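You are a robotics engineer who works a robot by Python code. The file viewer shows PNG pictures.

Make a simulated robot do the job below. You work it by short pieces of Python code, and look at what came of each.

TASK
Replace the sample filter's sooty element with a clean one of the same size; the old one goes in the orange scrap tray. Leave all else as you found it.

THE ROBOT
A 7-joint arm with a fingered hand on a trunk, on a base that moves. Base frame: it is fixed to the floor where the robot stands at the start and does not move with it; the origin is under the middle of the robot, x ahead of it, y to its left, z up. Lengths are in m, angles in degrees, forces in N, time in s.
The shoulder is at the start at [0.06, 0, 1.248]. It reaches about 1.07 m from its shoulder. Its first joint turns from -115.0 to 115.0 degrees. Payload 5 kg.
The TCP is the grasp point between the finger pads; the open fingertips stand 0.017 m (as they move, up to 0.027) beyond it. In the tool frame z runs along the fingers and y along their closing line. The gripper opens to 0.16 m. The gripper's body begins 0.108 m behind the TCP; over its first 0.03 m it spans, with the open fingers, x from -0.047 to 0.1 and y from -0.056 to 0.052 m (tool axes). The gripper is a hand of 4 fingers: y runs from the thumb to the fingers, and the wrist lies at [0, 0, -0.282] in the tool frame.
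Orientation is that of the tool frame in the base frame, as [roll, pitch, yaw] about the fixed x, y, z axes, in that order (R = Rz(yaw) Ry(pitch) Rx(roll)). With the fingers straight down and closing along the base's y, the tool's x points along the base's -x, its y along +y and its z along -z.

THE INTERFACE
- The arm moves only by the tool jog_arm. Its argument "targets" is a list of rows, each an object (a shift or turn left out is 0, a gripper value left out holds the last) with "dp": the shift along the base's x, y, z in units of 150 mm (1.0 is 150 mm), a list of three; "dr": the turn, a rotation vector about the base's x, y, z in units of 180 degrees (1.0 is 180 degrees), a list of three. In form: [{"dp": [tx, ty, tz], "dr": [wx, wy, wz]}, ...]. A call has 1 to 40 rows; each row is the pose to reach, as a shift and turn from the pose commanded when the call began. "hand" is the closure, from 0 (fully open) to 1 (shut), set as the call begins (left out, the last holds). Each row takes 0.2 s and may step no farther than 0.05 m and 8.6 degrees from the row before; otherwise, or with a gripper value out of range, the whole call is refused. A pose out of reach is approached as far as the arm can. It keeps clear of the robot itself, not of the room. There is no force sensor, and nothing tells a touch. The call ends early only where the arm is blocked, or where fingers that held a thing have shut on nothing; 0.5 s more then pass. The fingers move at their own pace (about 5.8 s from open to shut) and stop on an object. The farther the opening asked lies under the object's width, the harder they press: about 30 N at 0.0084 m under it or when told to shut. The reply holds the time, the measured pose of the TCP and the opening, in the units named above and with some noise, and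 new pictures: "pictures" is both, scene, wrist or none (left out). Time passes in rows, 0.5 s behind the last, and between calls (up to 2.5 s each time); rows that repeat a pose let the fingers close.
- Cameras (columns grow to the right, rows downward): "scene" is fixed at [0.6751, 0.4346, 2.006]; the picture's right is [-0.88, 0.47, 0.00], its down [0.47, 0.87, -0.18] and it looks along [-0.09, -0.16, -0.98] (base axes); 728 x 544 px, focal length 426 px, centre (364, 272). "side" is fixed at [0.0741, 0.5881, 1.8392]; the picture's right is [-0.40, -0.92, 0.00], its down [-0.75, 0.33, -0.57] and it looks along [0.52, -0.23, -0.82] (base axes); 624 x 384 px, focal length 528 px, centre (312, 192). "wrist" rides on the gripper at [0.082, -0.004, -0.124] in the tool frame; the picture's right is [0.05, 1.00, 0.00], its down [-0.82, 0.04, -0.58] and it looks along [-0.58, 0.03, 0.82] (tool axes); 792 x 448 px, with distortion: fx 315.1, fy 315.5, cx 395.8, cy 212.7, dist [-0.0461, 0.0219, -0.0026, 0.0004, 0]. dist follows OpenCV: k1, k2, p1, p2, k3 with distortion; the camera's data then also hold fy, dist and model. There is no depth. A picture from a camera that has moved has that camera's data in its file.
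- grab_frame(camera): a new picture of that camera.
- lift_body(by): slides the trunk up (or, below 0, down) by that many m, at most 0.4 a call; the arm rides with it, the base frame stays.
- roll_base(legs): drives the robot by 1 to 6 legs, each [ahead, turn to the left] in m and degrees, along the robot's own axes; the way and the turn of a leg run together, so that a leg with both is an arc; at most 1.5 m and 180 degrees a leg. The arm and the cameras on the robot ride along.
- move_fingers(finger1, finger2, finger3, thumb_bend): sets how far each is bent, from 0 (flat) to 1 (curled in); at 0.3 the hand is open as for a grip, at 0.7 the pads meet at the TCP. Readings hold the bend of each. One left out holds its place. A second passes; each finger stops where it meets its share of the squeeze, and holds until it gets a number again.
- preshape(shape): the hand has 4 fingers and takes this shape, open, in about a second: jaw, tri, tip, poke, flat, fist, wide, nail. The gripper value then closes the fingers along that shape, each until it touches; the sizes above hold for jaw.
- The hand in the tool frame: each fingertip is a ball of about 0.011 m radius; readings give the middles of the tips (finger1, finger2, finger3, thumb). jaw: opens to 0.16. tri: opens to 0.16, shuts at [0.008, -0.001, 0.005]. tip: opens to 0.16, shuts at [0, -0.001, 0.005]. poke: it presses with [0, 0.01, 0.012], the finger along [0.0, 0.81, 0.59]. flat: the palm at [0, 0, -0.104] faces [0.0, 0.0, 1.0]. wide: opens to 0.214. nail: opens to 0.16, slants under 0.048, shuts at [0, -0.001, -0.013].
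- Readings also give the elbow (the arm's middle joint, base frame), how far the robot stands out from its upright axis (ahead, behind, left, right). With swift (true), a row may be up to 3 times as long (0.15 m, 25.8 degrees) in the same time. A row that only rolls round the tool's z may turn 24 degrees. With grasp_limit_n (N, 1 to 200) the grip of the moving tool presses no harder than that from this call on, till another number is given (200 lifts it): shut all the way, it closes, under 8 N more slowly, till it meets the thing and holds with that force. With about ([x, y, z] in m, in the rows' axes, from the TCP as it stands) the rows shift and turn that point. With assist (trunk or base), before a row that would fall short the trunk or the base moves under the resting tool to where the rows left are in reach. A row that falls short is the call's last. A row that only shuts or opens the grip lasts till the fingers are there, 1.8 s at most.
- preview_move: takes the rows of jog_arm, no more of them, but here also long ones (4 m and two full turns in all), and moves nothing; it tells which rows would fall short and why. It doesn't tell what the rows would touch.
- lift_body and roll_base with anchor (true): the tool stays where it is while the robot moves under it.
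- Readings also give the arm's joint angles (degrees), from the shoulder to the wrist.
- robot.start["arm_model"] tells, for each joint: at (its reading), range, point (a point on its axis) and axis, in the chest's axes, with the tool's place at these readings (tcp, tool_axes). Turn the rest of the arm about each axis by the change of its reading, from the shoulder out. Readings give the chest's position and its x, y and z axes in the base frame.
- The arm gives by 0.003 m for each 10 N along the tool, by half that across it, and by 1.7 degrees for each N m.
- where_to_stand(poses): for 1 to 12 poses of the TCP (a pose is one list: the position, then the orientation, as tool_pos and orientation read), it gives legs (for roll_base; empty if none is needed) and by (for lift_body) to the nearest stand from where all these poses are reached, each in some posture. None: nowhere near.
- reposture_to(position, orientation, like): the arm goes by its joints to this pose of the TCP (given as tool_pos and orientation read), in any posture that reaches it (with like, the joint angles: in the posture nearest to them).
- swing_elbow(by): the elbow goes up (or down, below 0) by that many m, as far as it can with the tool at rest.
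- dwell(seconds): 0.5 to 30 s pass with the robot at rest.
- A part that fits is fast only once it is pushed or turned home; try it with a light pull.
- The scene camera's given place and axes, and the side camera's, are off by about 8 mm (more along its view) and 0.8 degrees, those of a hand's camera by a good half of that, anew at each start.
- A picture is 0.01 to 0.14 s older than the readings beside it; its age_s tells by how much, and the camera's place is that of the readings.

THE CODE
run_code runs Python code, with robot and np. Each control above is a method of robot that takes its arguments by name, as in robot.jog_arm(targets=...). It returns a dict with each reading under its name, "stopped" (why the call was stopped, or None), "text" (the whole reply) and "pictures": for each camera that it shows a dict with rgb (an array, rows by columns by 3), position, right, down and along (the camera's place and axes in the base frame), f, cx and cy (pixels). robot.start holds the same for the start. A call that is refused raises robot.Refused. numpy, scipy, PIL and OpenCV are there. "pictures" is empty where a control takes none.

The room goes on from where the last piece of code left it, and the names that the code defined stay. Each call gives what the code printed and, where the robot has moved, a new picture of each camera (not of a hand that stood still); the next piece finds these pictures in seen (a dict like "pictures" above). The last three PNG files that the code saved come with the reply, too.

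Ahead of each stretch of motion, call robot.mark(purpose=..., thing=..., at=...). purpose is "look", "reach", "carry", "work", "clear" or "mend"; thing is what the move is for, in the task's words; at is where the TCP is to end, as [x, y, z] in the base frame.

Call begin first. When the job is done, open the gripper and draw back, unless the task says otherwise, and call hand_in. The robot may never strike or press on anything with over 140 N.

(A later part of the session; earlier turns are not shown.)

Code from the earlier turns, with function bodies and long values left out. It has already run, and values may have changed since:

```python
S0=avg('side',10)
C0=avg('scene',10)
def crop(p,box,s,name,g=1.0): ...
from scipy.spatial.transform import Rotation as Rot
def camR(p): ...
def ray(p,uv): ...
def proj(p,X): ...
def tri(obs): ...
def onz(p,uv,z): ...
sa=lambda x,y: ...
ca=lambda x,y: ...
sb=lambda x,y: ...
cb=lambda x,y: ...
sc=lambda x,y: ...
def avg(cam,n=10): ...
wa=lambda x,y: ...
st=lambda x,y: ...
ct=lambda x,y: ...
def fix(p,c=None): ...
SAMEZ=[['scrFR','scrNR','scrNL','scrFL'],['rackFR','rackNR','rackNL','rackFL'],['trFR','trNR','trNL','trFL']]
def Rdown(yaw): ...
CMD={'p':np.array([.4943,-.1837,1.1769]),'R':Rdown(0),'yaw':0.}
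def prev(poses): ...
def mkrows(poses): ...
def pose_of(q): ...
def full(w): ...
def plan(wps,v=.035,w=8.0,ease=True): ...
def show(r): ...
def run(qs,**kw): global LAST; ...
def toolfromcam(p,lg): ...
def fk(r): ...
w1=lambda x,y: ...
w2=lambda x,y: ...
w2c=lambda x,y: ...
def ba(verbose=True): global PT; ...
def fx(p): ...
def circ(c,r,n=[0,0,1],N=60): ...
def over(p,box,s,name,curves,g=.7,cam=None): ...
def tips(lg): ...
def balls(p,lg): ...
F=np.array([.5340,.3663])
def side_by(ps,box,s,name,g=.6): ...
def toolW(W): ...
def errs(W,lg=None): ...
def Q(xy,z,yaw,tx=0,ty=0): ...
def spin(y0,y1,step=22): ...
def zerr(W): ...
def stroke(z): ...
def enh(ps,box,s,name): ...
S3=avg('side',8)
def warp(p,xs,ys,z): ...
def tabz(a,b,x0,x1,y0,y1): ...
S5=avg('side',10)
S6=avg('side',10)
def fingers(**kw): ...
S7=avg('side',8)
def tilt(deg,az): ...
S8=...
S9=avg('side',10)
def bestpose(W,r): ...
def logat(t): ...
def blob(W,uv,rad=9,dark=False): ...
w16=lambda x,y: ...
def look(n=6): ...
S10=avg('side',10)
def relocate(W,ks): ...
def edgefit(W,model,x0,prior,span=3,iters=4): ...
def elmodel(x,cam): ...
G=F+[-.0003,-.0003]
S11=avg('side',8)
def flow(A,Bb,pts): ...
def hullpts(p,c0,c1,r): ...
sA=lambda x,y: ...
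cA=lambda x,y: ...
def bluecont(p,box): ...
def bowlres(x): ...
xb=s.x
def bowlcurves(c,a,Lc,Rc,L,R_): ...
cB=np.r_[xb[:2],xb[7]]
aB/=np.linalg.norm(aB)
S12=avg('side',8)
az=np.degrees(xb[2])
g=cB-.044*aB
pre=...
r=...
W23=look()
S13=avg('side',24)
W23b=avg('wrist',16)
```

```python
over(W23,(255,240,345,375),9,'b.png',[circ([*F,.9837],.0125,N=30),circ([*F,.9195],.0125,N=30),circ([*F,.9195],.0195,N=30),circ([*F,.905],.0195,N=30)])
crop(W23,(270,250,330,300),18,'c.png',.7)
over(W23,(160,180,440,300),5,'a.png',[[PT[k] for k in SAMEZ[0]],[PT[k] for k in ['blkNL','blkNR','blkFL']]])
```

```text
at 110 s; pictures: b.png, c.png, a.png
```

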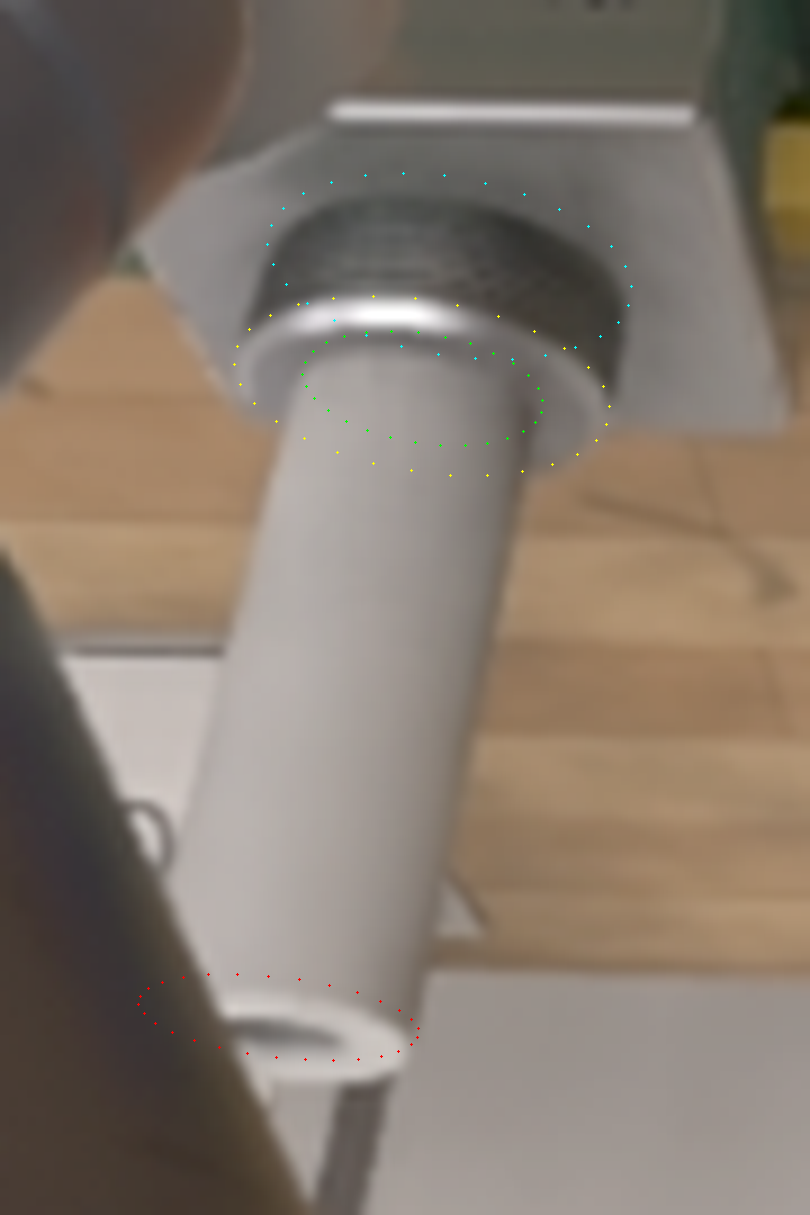

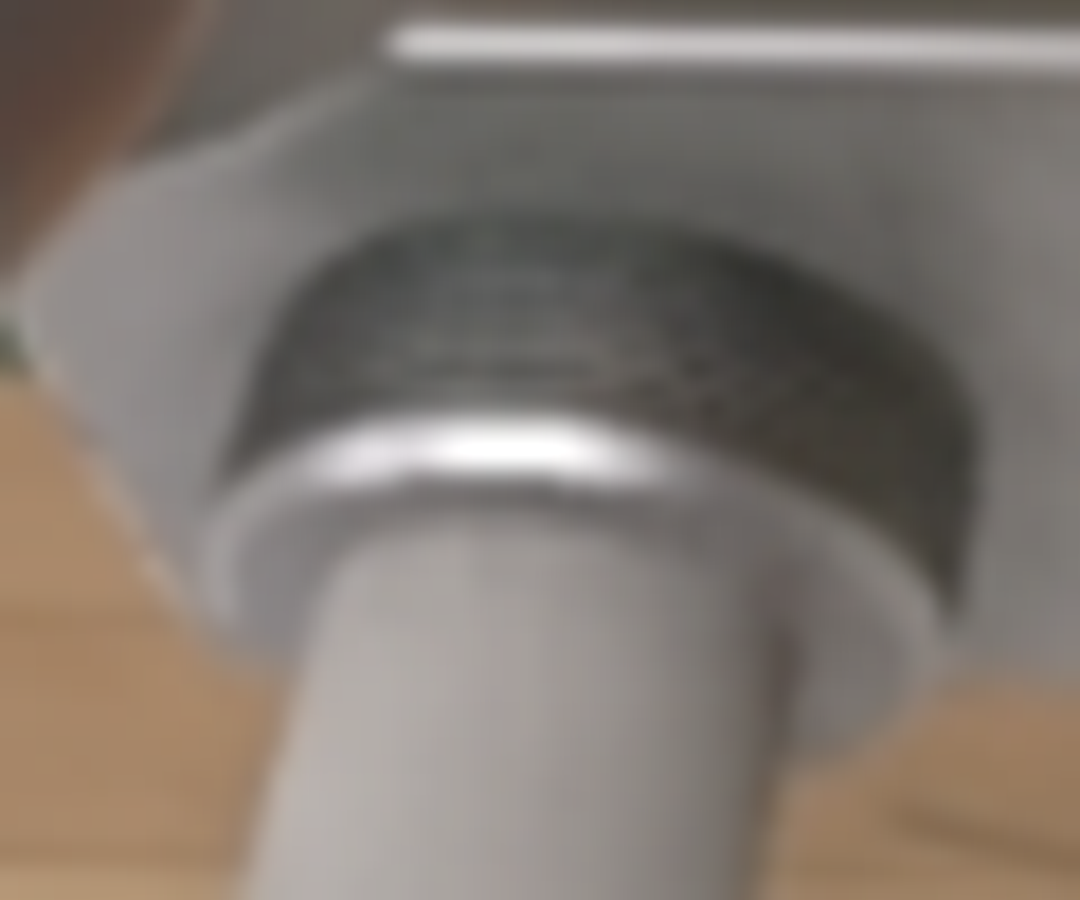

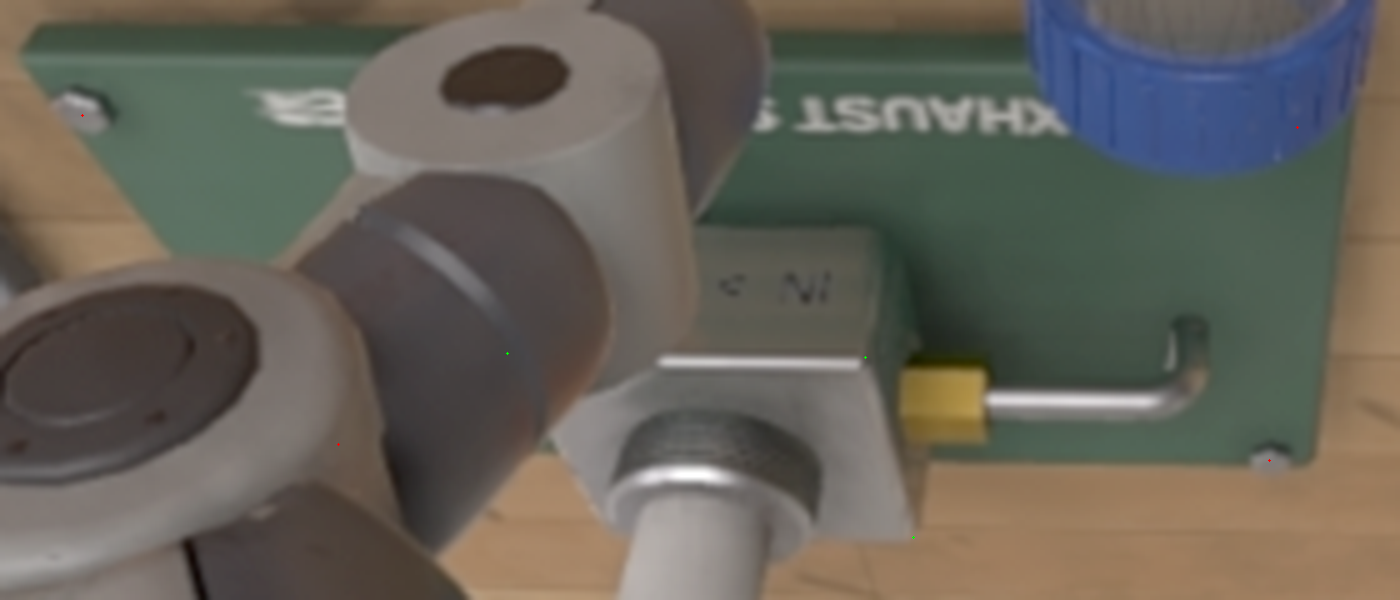

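```python
az=18.0;gp=np.array([.3730,.4066])
r=run(plan([[*gp,.890,az,*tilt(14,az)]],v=.018),hand=.56)
W24=look()
r=run([CMD['q']],hand=1.0,grasp_limit_n=15)
W25=look()
side_by([W24,W25],(290,50,530,300),3,'a.png',.7)
```

```text
5 rows; cmd [  0.373    0.4066   0.89    18.       4.3262 -13.3148]
{'stopped': None, 'time': 111.1, 'tool_pos': [0.3729, 0.4063, 0.888], 'orientation': [-180.0, 13.7, -162.0], 'opening': 0.0694, 'bend': [0.53, 0.53, 0.53, 0.53], 'joint angles': [-60.5, 40.6, -3.9, 118.5, -34.8, 14.0, -23.6], 'chest position': [-0.0008, 0.0006, 1.2487]}
tips [[0.0302, 0.0459, 0.0059], [-0.0002, 0.0452, 0.0066], [-0.0308, 0.0464, 0.0059], [-0.0001, -0.0474, 0.0041]]
err mm [-0.1 -0.3 -2. ] deg [-0.09  0.29  0.  ]
cam [-0.8  0.6 -0.9] [-0.17  0.33  0.07] fk [-0.5 -0.5  0.5] [-0.15  0.23 -0.  ] read [-0.1 -0.3 -2. ]
1 rows; cmd [  0.373    0.4066   0.89    18.       4.3262 -13.3148]
{'stopped': None, 'time': 113.0, 'tool_pos': [0.373, 0.4063, 0.8878], 'orientation': [-179.9, 13.8, -162.1], 'opening': 0.043, 'bend': [0.6, 0.6, 0.6, 0.59], 'joint angles': [-60.6, 40.6, -3.9, 118.5, -34.8, 13.9, -23.5], 'chest position': [-0.0007, 0.0008, 1.2487]}
tips [[0.0307, 0.0307, 0.0054], [-0.0002, 0.0298, 0.0059], [-0.0303, 0.0321, 0.006], [0.0, -0.0347, 0.0028]]
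err mm [ 0.  -0.3 -2.2] deg [-0.15  0.16 -0.12]
cam [-0.7  0.5 -1.1] [-0.17  0.31  0.07] fk [-1.1  0.7  0.5] [-0.06  0.23  0.07] read [ 0.  -0.3 -2.2]
at 113 s; pictures: scene, wrist, side, a.png
```

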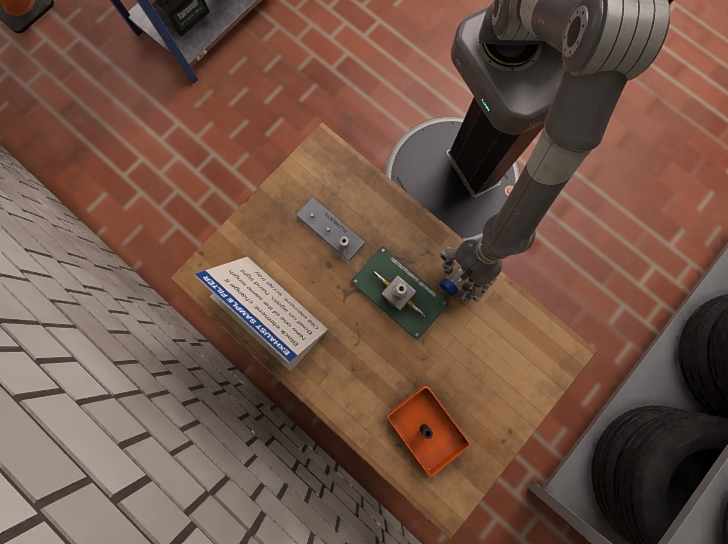

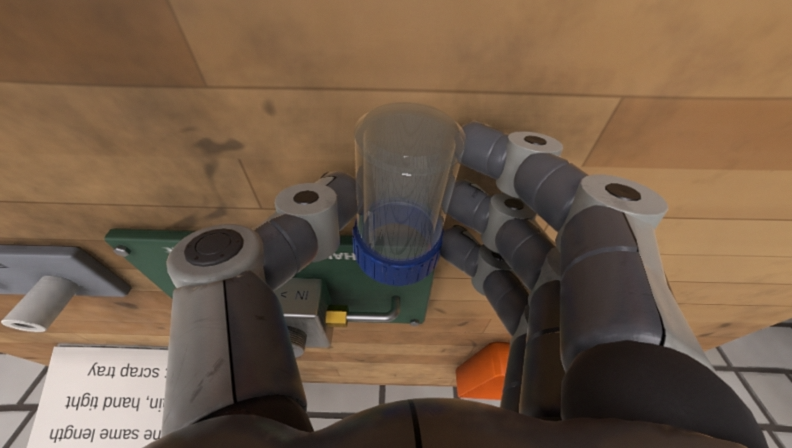

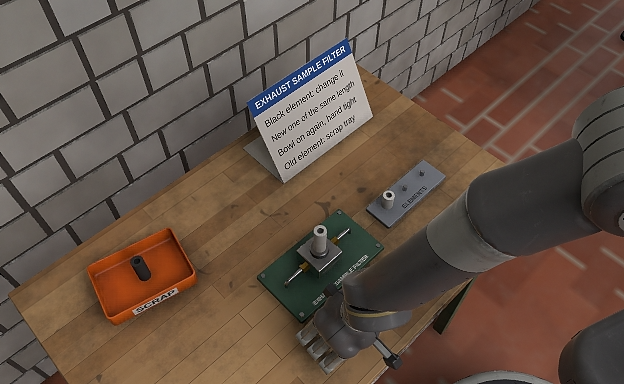

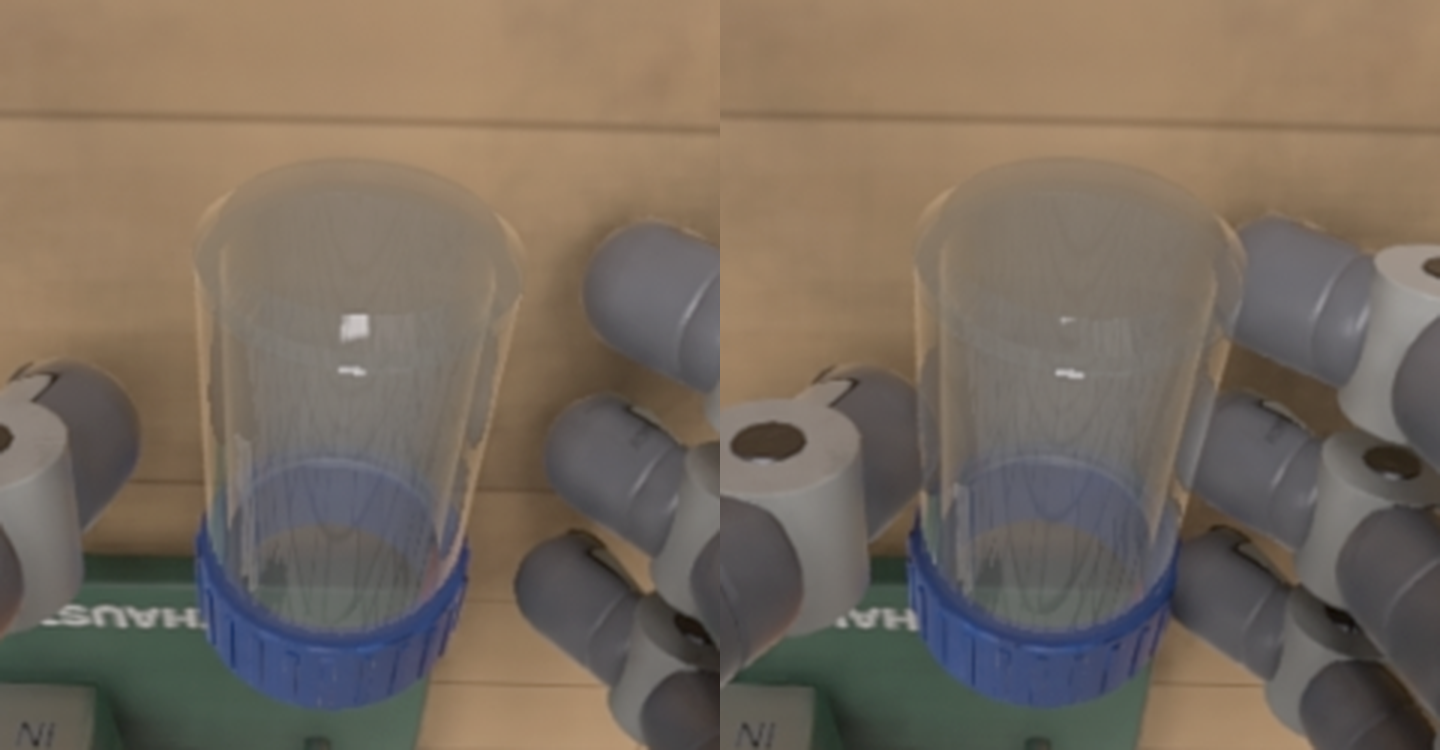

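```python
robot.mark(purpose='carry',thing='filter bowl',at=[*F,.957])
r=run(plan([[*gp,.925,az,*tilt(14,az)],[.382,.405,.965,az-6,*tilt(17,az+6)]],v=.018))
W26=look()
side_by([W25,W26],(290,50,530,300),3,'a.png',.7)
phi=85
qs=plan([[.45,.39,1.06,-42,*tilt(46,70)],[.52,.365,1.068,phi-175,*tilt(74,phi-1)],[F[0],F[1]-.004,1.05,phi-180,*tilt(78,phi)]],v=.025,w=7.5)
Rs=[CMD['R']]+[pose_of(q)[1] for q in qs];print(len(qs),max(np.degrees((a*b.inv()).magnitude()) for a,b in zip(Rs,Rs[1:])))
r=prev([pose_of(q) for q in qs]+[pose_of(Q(F,.955,phi-180,*tilt(78,phi)))])
```

```text
6 rows; cmd [  0.382    0.405    0.965   12.       6.9145 -15.5303]
{'stopped': None, 'time': 114.6, 'tool_pos': [0.3817, 0.4041, 0.9647], 'orientation': [176.2, 16.5, -168.5], 'opening': 0.043, 'bend': [0.6, 0.6, 0.6, 0.59], 'joint angles': [-58.7, 29.9, -2.8, 122.1, -33.4, 18.0, -23.1], 'chest position': [-0.0007, 0.0009, 1.2487]}
tips [[0.0297, 0.0307, 0.006], [-0.0002, 0.0298, 0.0059], [-0.0303, 0.0321, 0.006], [0.0, -0.0347, 0.0028]]
err mm [-0.3 -0.9 -0.3] deg [0.13 0.15 0.08]
cam [-0.4  1.5 -0.1] [0.   0.34 0.11] fk [-0.3  0.5  1.3] [-0.03  0.22  0.08] read [-0.3 -0.9 -0.3]
19 7.9817216292729825
every row is in reach
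fingertips at the last pose, as now bent (base frame): [[0.565, 0.376, 0.983], [0.565, 0.37, 0.953], [0.566, 0.363, 0.924], [0.501, 0.372, 0.954]]
at 115 s; pictures: scene, wrist, side, a.png
```

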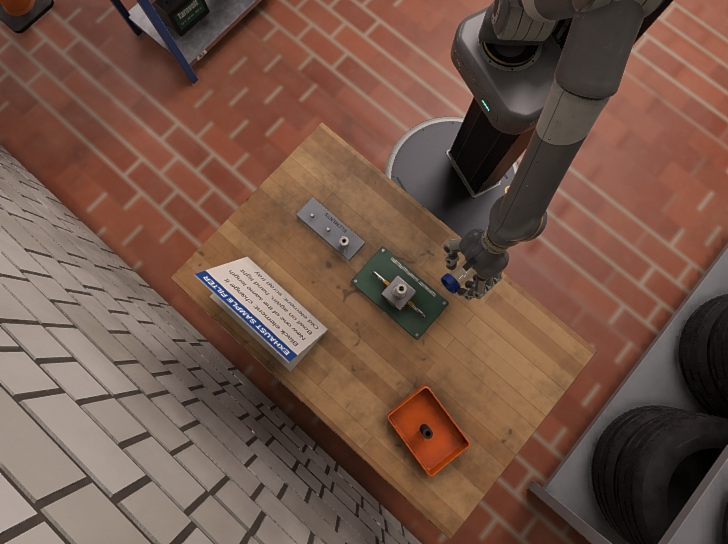

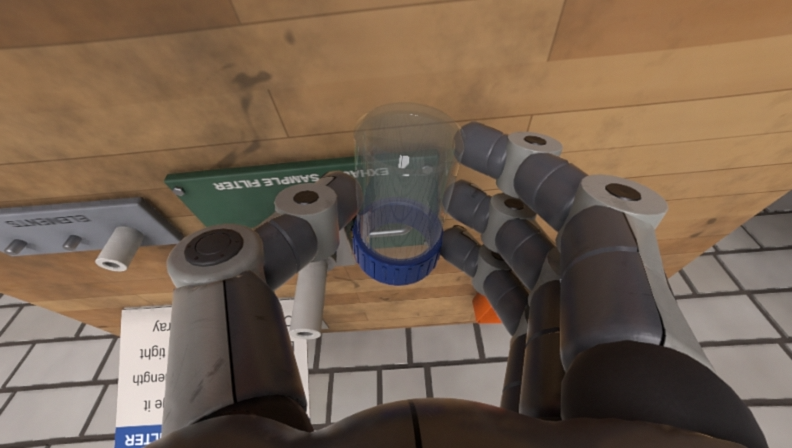

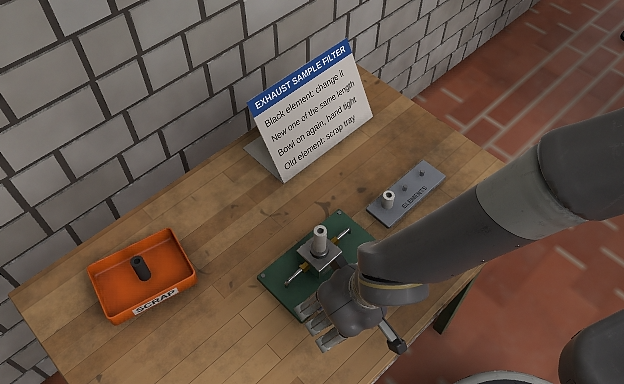

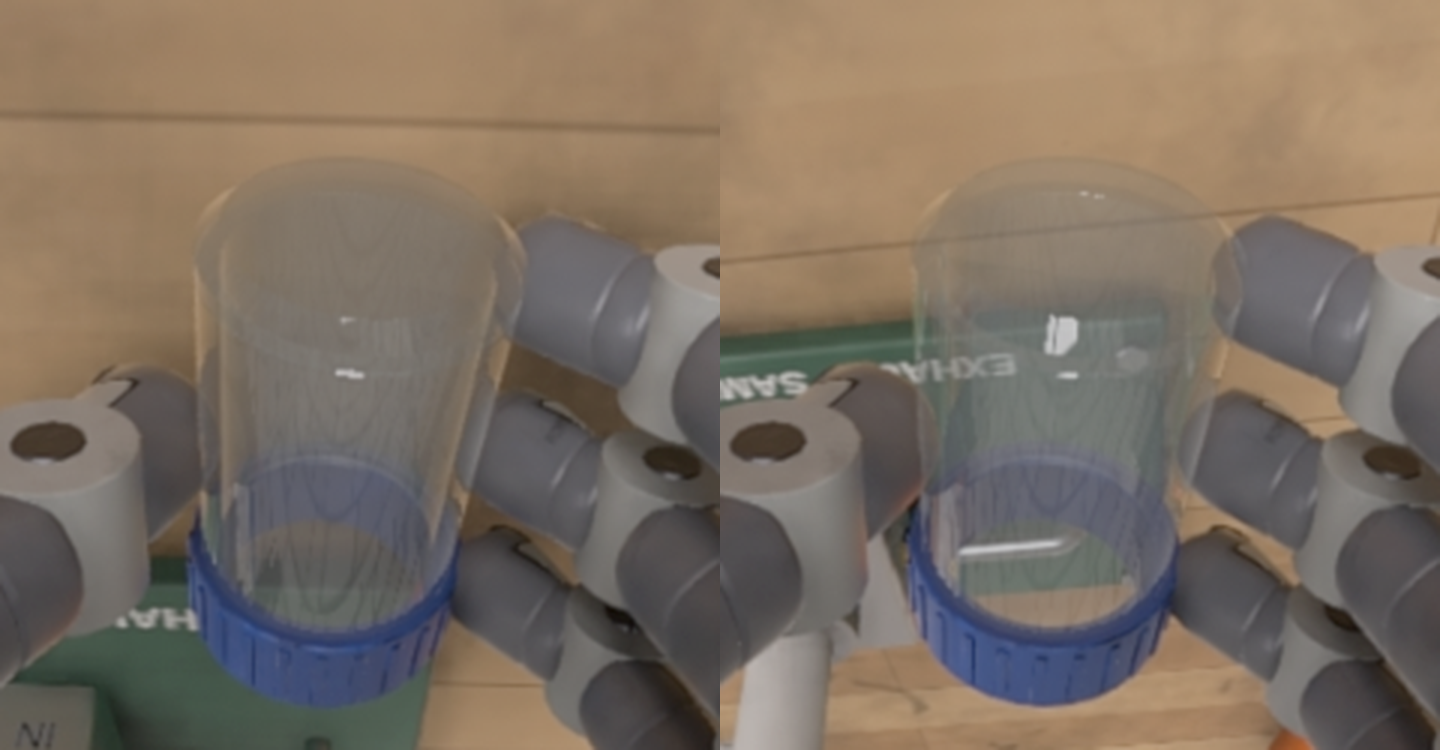

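```python
def bowlmodel_(c,ax,Rc,Lc,Rb,L,cam):
    # c: mouth centre, ax: toward the mouth
    a=cam['position']-c;a-=ax*(a@ax);D=np.linalg.norm(a);a/=D;b=np.cross(ax,a);P=[];T=[]
    def arc(o,R,ts):
        for t in ts: P.append(o+R*(np.cos(t)*a+np.sin(t)*b));T.append(-np.sin(t)*a+np.cos(t)*b)
    arc(c,Rc,np.linspace(-1.15,1.15,24));arc(c-L*ax,Rb,np.pi+np.linspace(-1.4,1.4,24))
    for sg in (1,-1):
        t=sg*np.arccos(Rc/D)
        for l in np.linspace(.004,Lc-.002,5): P.append(c-l*ax+Rc*(np.cos(t)*a+np.sin(t)*b));T.append(ax)
        t=sg*np.arccos(Rb/D)
        for l in np.linspace(.06,.078,6): P.append(c-l*ax+Rb*(np.cos(t)*a+np.sin(t)*b));T.append(ax)
    return np.array(P),np.array(T)
def mk_inhand(W):
    def m(x,cam):
        ax=np.array([-1,x[3],x[4]]);ax/=np.linalg.norm(ax)
        return bowlmodel_(W['tp']+W['tR'].apply(x[:3]),W['tR'].apply(ax),x[5],.019,x[6],x[7],cam)
    return m
c0=np.array([.4150,.4192,.8865]);a0=np.array([np.cos(np.radians(17)),np.sin(np.radians(17)),.04])
ct_=W25['tR'].inv().apply(c0-W25['tp']);at_=W25['tR'].inv().apply(a0);x0=np.r_[ct_,at_[1:]/-at_[0],.0255,.023,.084];print(x0)
prb=np.array([.002,.002,.0007,.04,.01,.0005,.0005,.001])
for W in (W25,W26):
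    xh=edgefit(W,mk_inhand(W),x0,prb,span=3);print(xh)
over(W26,(330,85,490,300),6,'a.png',[mk_inhand(W26)(xh,fx(W26))[0],mk_inhand(W26)(x0,fx(W26))[0]])
```

```text
[-0.0424 -0.0015  0.013  -0.0179  0.2026  0.0255  0.023   0.084 ]
rms 0.36960955547702407
[-0.0411 -0.0029  0.0133 -0.0285  0.2799  0.0255  0.0226  0.0839]
rms 0.2990956344278134
[-0.0412 -0.0021  0.0133 -0.0157  0.2761  0.0255  0.0226  0.0838]
at 115 s; pictures: a.png
```

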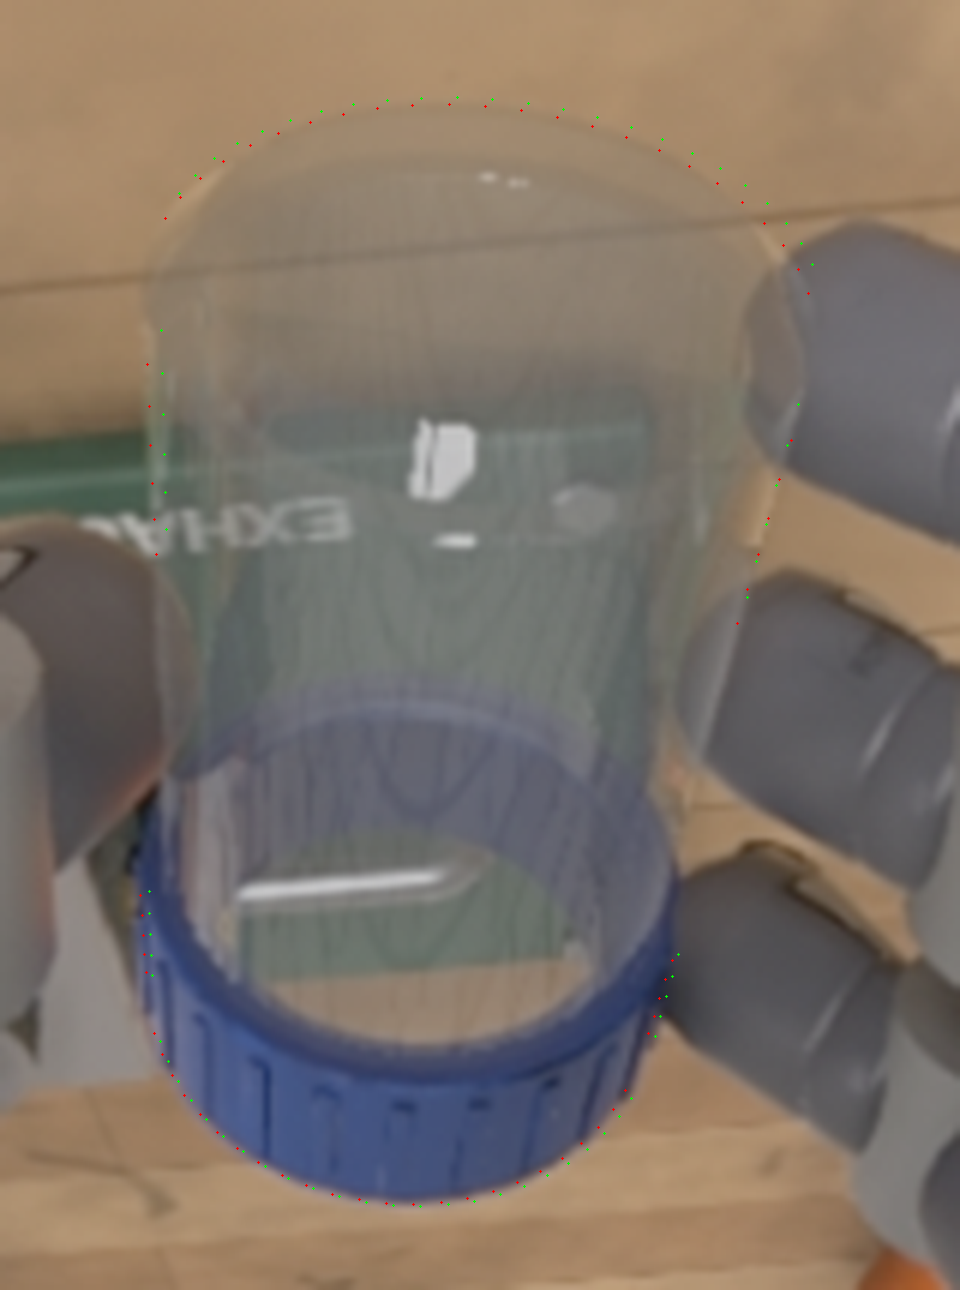

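```python
def q_of(p,R,yaw_near):
    z=R.apply([0,0,1]);ang=np.degrees(np.arccos(-z[2]));t=tilt(ang,np.degrees(np.arctan2(z[1],z[0])))
    R0=Rot.from_rotvec(np.radians([*t,0])).inv()*R;x=-R0.apply([1,0,0]);y=np.degrees(np.arctan2(x[1],x[0]));y+=360*np.round((yaw_near-y)/360)
    return np.r_[p,y,t]
def place_q(ct,at,target):
    R=pose_of(Q(F,1,phi-180,*tilt(77,phi)))[1];a=R.apply(at/np.linalg.norm(at));v=np.cross(a,[0,0,-1]);R=Rot.from_rotvec(v/np.linalg.norm(v)*np.arcsin(np.linalg.norm(v)))*R
    return q_of(np.array(target)-R.apply(ct),R,phi-180)
ctl=np.array([-.0413,-.0023,.0133]);atl=np.array([-1,-.02,.23])
qh=place_q(ctl,atl,[*F,1.0]);print(qh)
qs=plan([[.45,.39,1.055,-42,*tilt(46,70)],[.52,.365,1.062,phi-175,*tilt(73,phi-1)],qh],v=.025,w=7.5)
r=run(qs)
W27=look();S14=avg('side',12);C14=avg('scene',12)
def cur(W): return W['tp']+W['tR'].apply(ctl),W['tR'].apply(atl/np.linalg.norm(atl))
cv=bowlcurves(*cur(W27),.019,.0255,.084,.0226)
over(W27,(290,80,520,440),3,'a.png',cv+[circ([*F,.985],.0125),circ([*F,.921],.0195)]);over(S14,(290,180,350,275),12,'b.png',cv);over(C14,(375,255,435,315),16,'c.png',cv)
```

```text
[  0.5351   0.3625   1.0433 -94.1115  76.7256  -7.0599]
19 rows; cmd [  0.5351   0.3625   1.0433 -94.1115  76.7256  -7.0599]
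{'stopped': None, 'time': 118.8, 'tool_pos': [0.5341, 0.3622, 1.0444], 'orientation': [175.5, -77.1, 89.6], 'opening': 0.0429, 'bend': [0.6, 0.6, 0.6, 0.59], 'joint angles': [48.2, 97.3, 74.5, 116.0, -28.8, 17.1, 2.5], 'chest position': [-0.0007, 0.0004, 1.2488]}
tips [[0.0297, 0.0307, 0.006], [-0.0002, 0.0298, 0.0059], [-0.0303, 0.0321, 0.006], [0.0, -0.0347, 0.0028]]
err mm [-1.  -0.3  1.1] deg [0.1  0.1  0.22]
cam [-0.4 -0.3  1.5] [0.08 0.17 0.11] fk [-1.1  0.4  1.9] [-0.    0.04  0.21] read [-1.  -0.3  1.1]
at 119 s; pictures: scene, wrist, side, a.png, b.png, c.png
```

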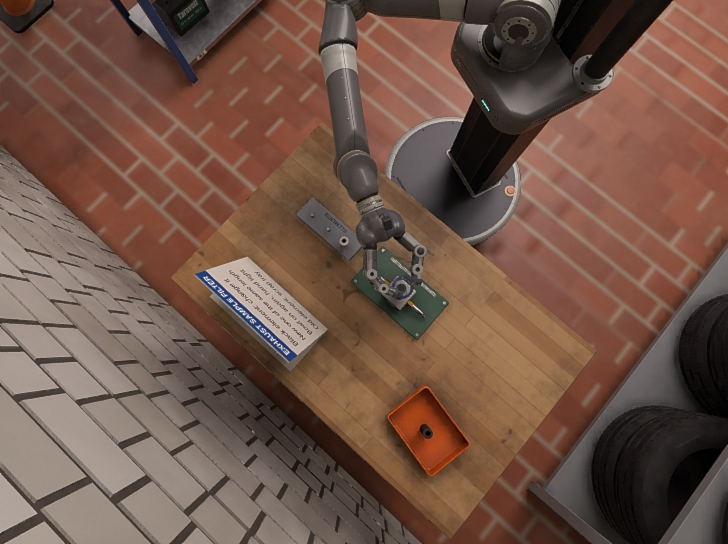

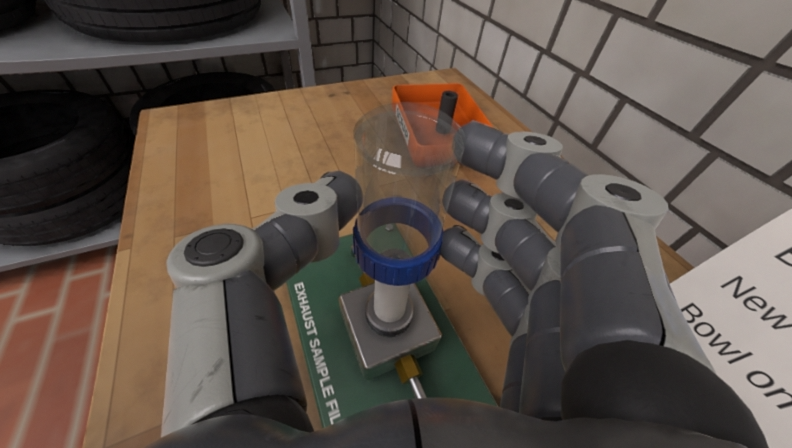

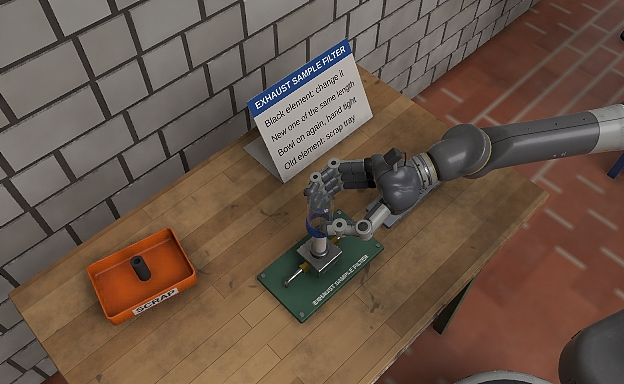

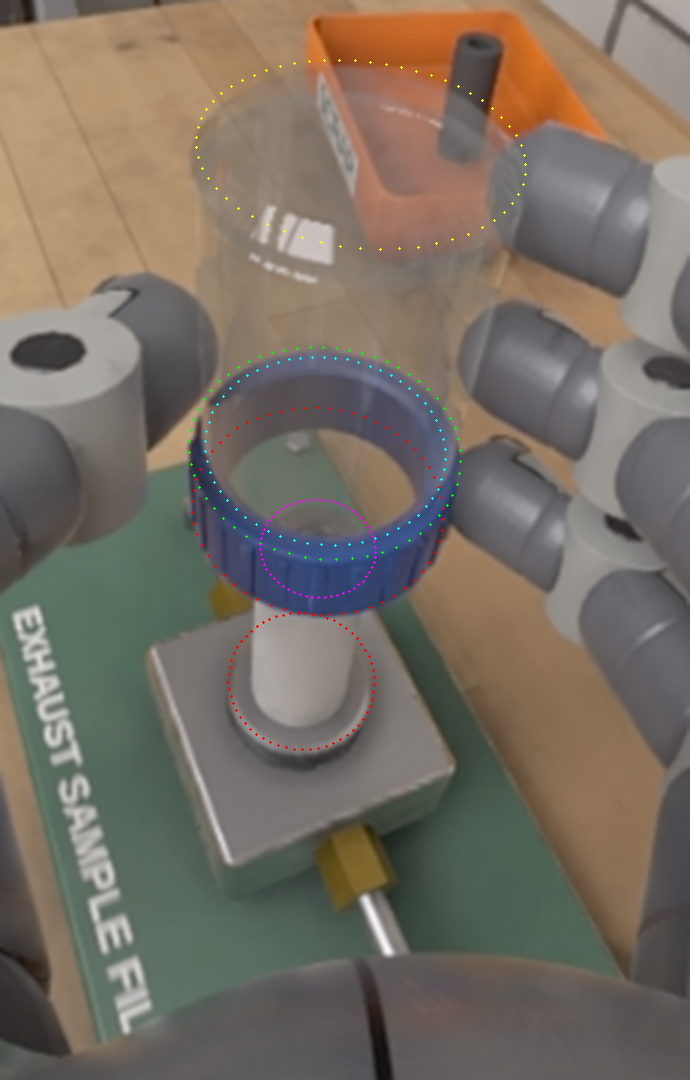

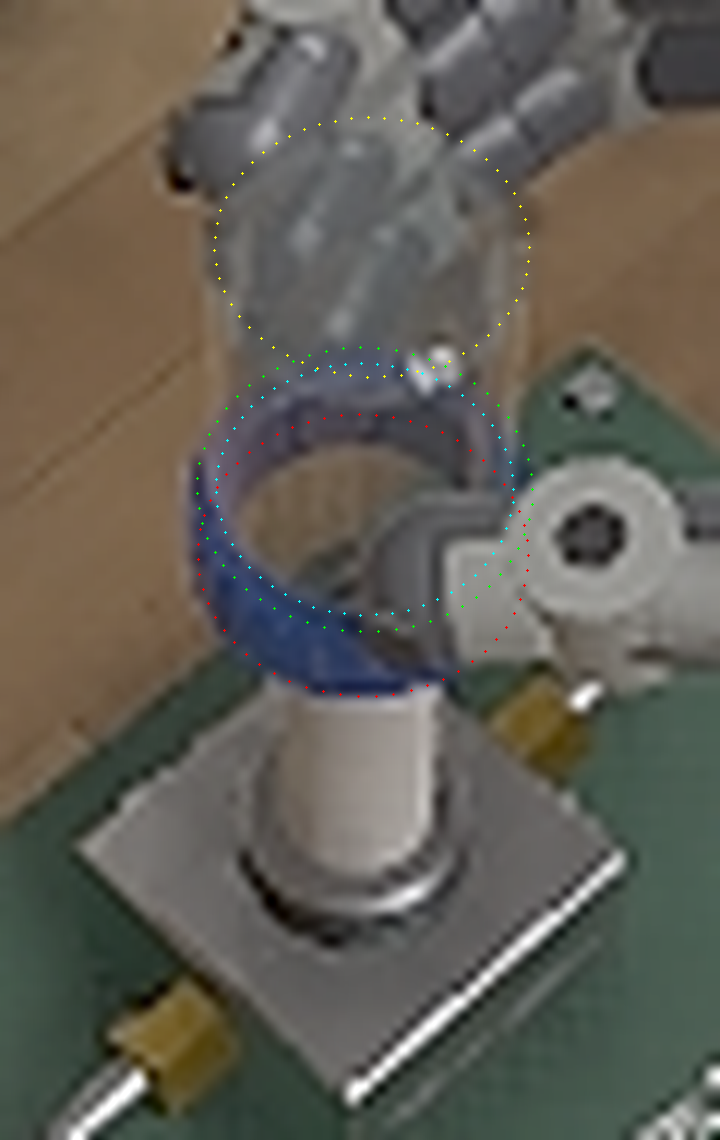

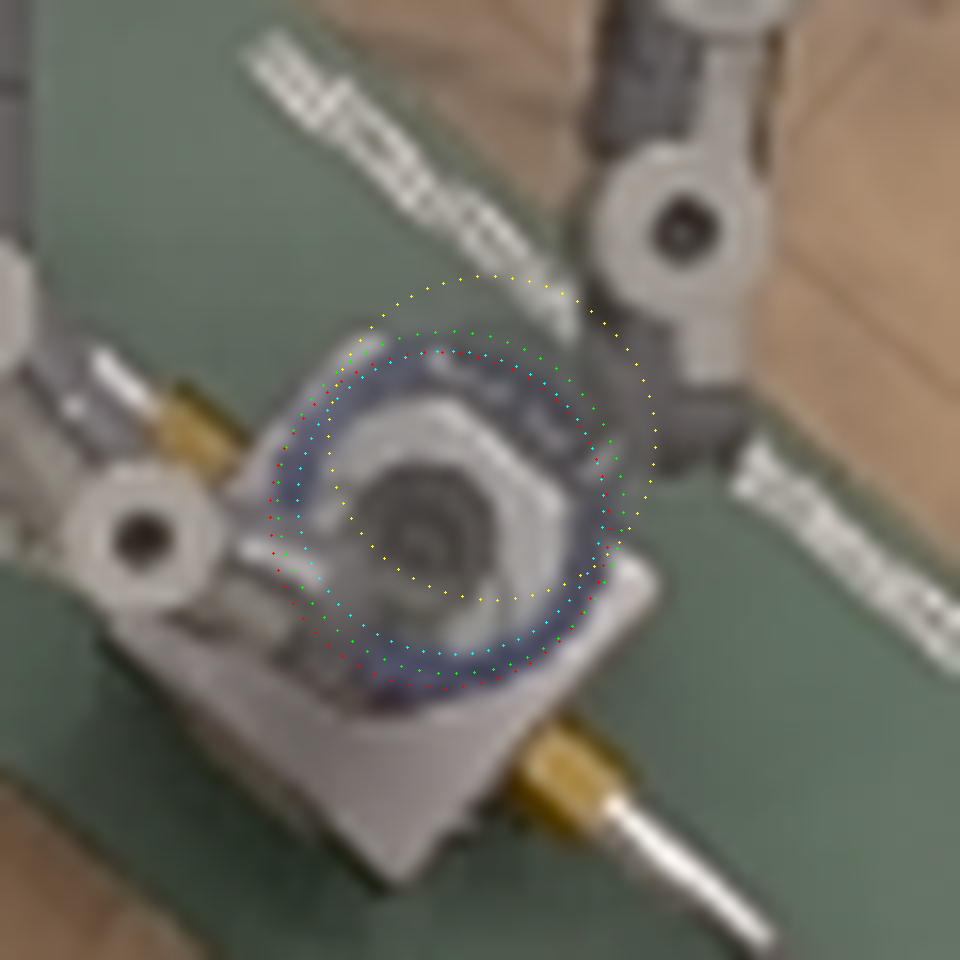

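```python
q2=qh+[.0005,-.0012,-.074,0,0,0]
r=run(plan([q2],v=.014))
W28=look(10);S15=avg('side',16);C15=avg('scene',16)
cv=bowlcurves(*cur(W28),.019,.0255,.084,.0226)
over(W28,(300,90,500,380),4,'a.png',cv[:1]+[circ([*F,.985],.0125),circ([*F,.921],.0195),[PT[k] for k in SAMEZ[0]+['blkNL','blkNR','blkFL']]]);side_by([S0,S15],(295,205,345,280),14,'b.png');side_by([C0,C15],(378,272,422,316),18,'c.png')
print(r['elbow'])
```

```text
7 rows; cmd [  0.5356   0.3613   0.9693 -94.1115  76.7256  -7.0599]
{'stopped': None, 'time': 120.6, 'tool_pos': [0.5354, 0.3625, 0.9692], 'orientation': [175.3, -77.0, 89.8], 'opening': 0.0428, 'bend': [0.6, 0.6, 0.6, 0.59], 'joint angles': [48.3, 105.7, 70.1, 110.9, -31.9, 19.4, -4.9], 'chest position': [-0.0006, 0.0006, 1.2488]}
tips [[0.0297, 0.0307, 0.006], [-0.0002, 0.0298, 0.0059], [-0.0306, 0.0308, 0.0062], [-0.0001, -0.0348, 0.0032]]
err mm [-0.2  1.2 -0.1] deg [0.   0.06 0.22]
cam [-0.2  1.3 -0.4] [-0.05  0.02  0.18] fk [-0.8  1.2  1.7] [-0.01  0.08  0.17] read [-0.2  1.2 -0.1]
[0.3356, -0.2484, 1.1299]
at 121 s; pictures: scene, wrist, side, a.png, b.png, c.png
```

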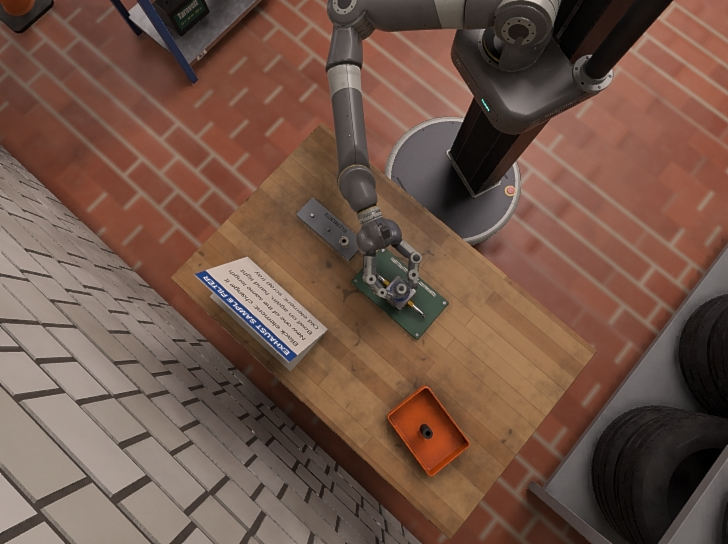

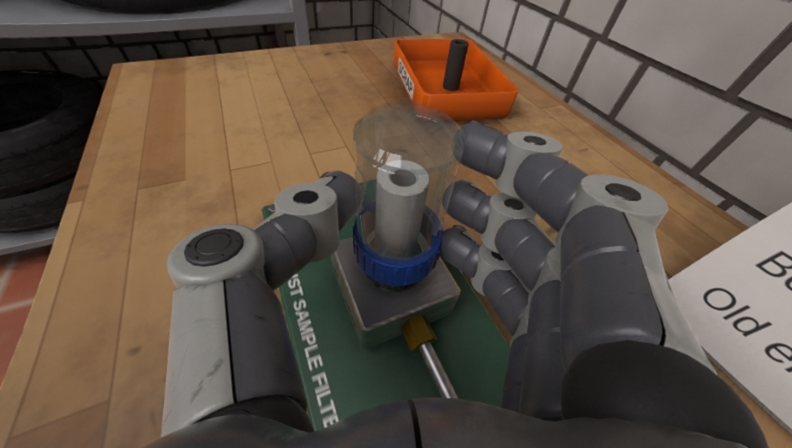

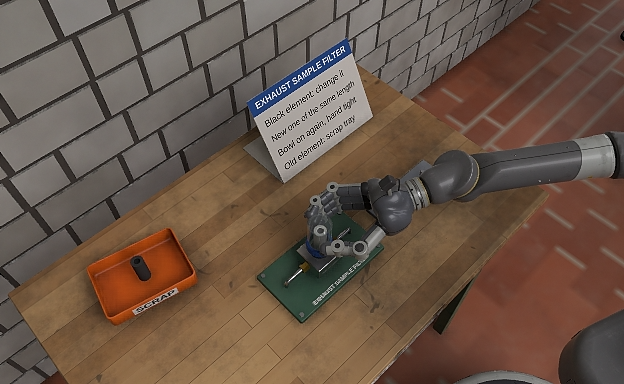

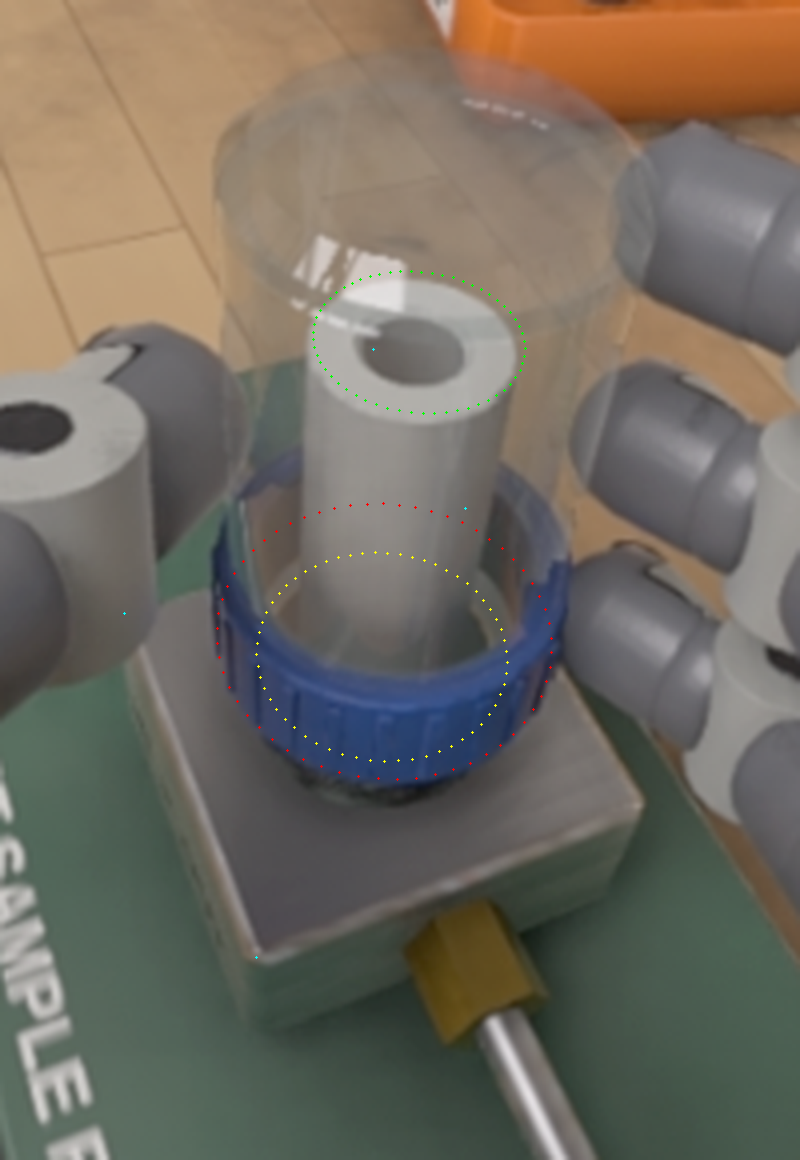

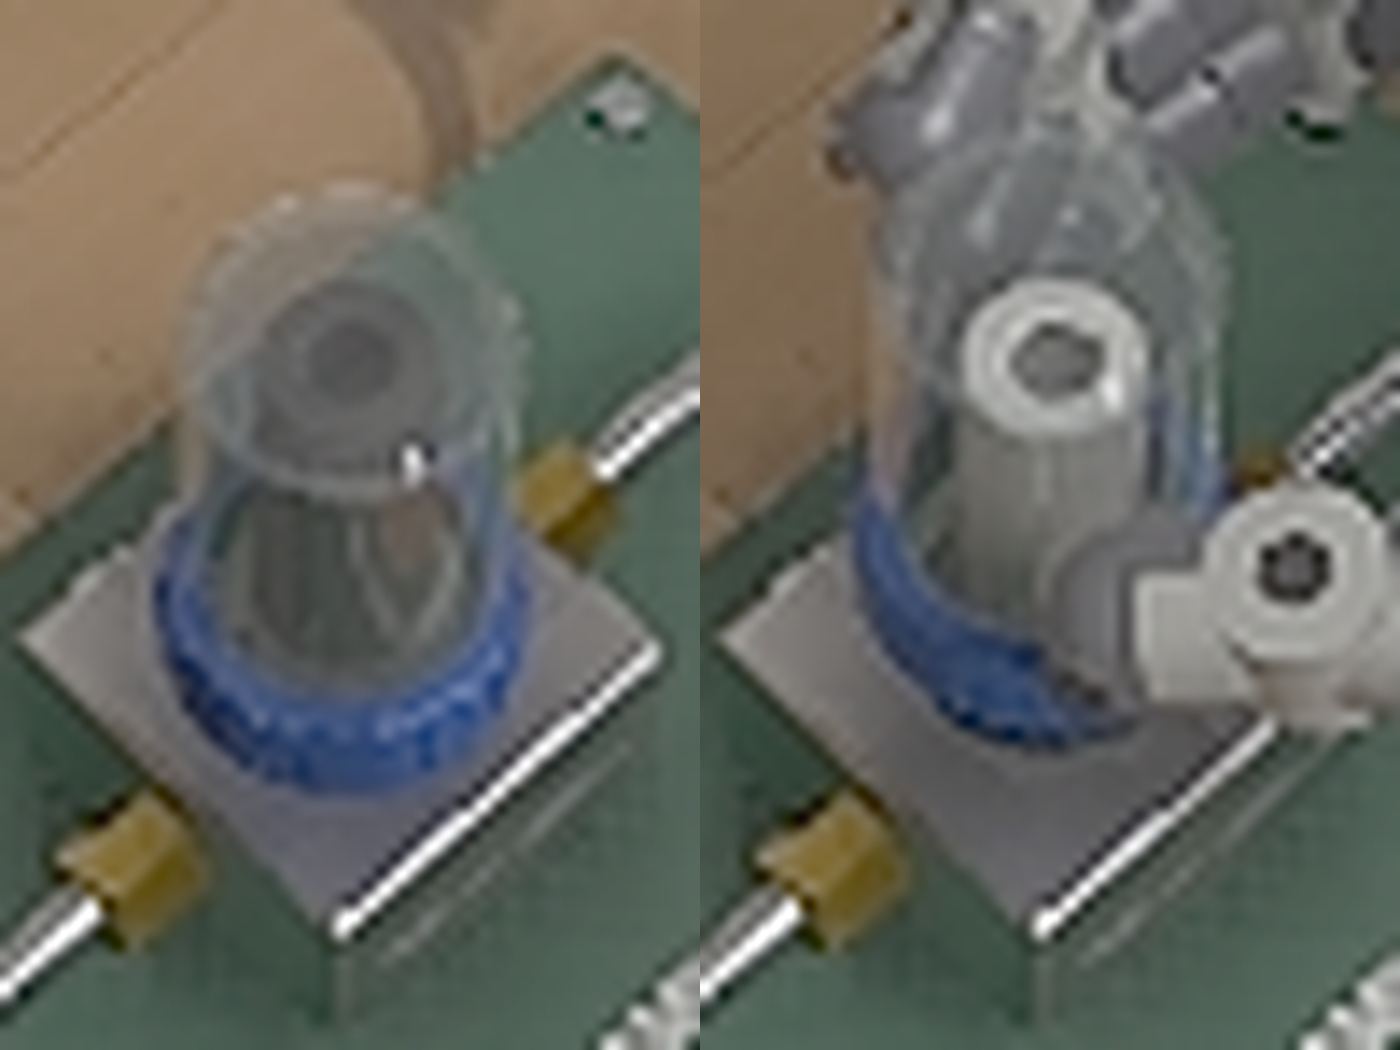

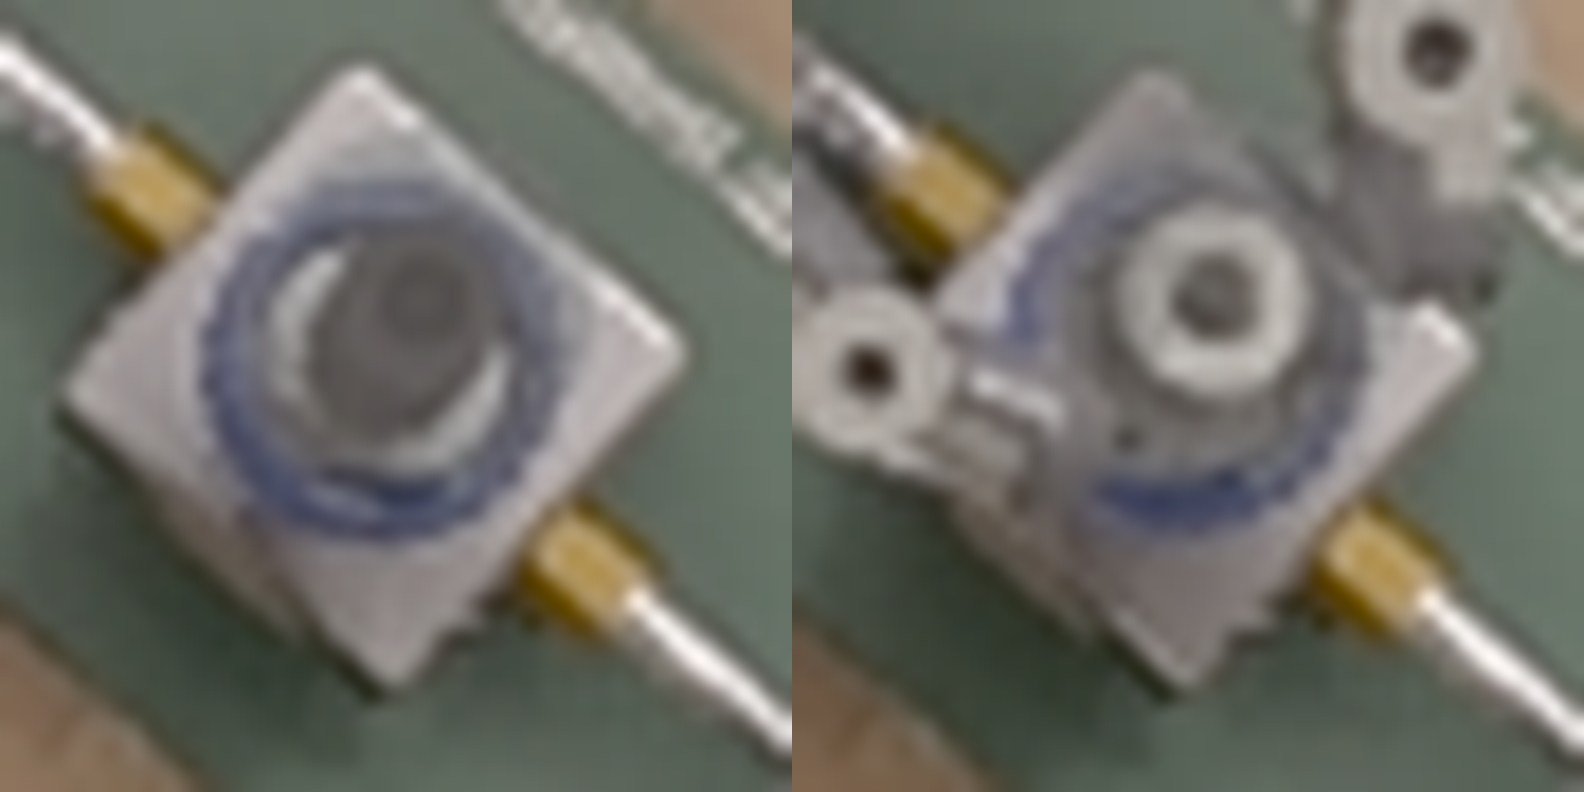

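```python
r=run([q2+[0,0,-d,0,0,0] for d in (.003,.006,.0085,.0105)])
W29=look(8);S16=avg('side',16)
side_by([W28,W29],(320,90,490,350),4,'a.png');side_by([S0,S3,S16],(295,205,345,280),11,'b.png')
```

```text
4 rows; cmd [  0.5356   0.3613   0.9588 -94.1115  76.7256  -7.0599]
{'stopped': None, 'time': 121.6, 'tool_pos': [0.5347, 0.3603, 0.9588], 'orientation': [175.6, -76.9, 89.5], 'opening': 0.0428, 'bend': [0.6, 0.6, 0.6, 0.59], 'joint angles': [48.4, 106.9, 69.5, 110.0, -32.3, 20.0, -6.1], 'chest position': [-0.0008, 0.0005, 1.2488]}
tips [[0.0297, 0.0307, 0.006], [-0.0002, 0.0298, 0.0059], [-0.0306, 0.0308, 0.0062], [-0.0001, -0.0348, 0.0032]]
err mm [-0.9 -1.   0. ] deg [-0.1   0.13  0.21]
cam [ 1.1  0.4 -0.6] [-0.04  0.08  0.27] fk [-1.3  0.5  0.9] [-0.06  0.15  0.22] read [-0.9 -1.   0. ]
at 122 s; pictures: scene, wrist, side, a.png, b.png
```

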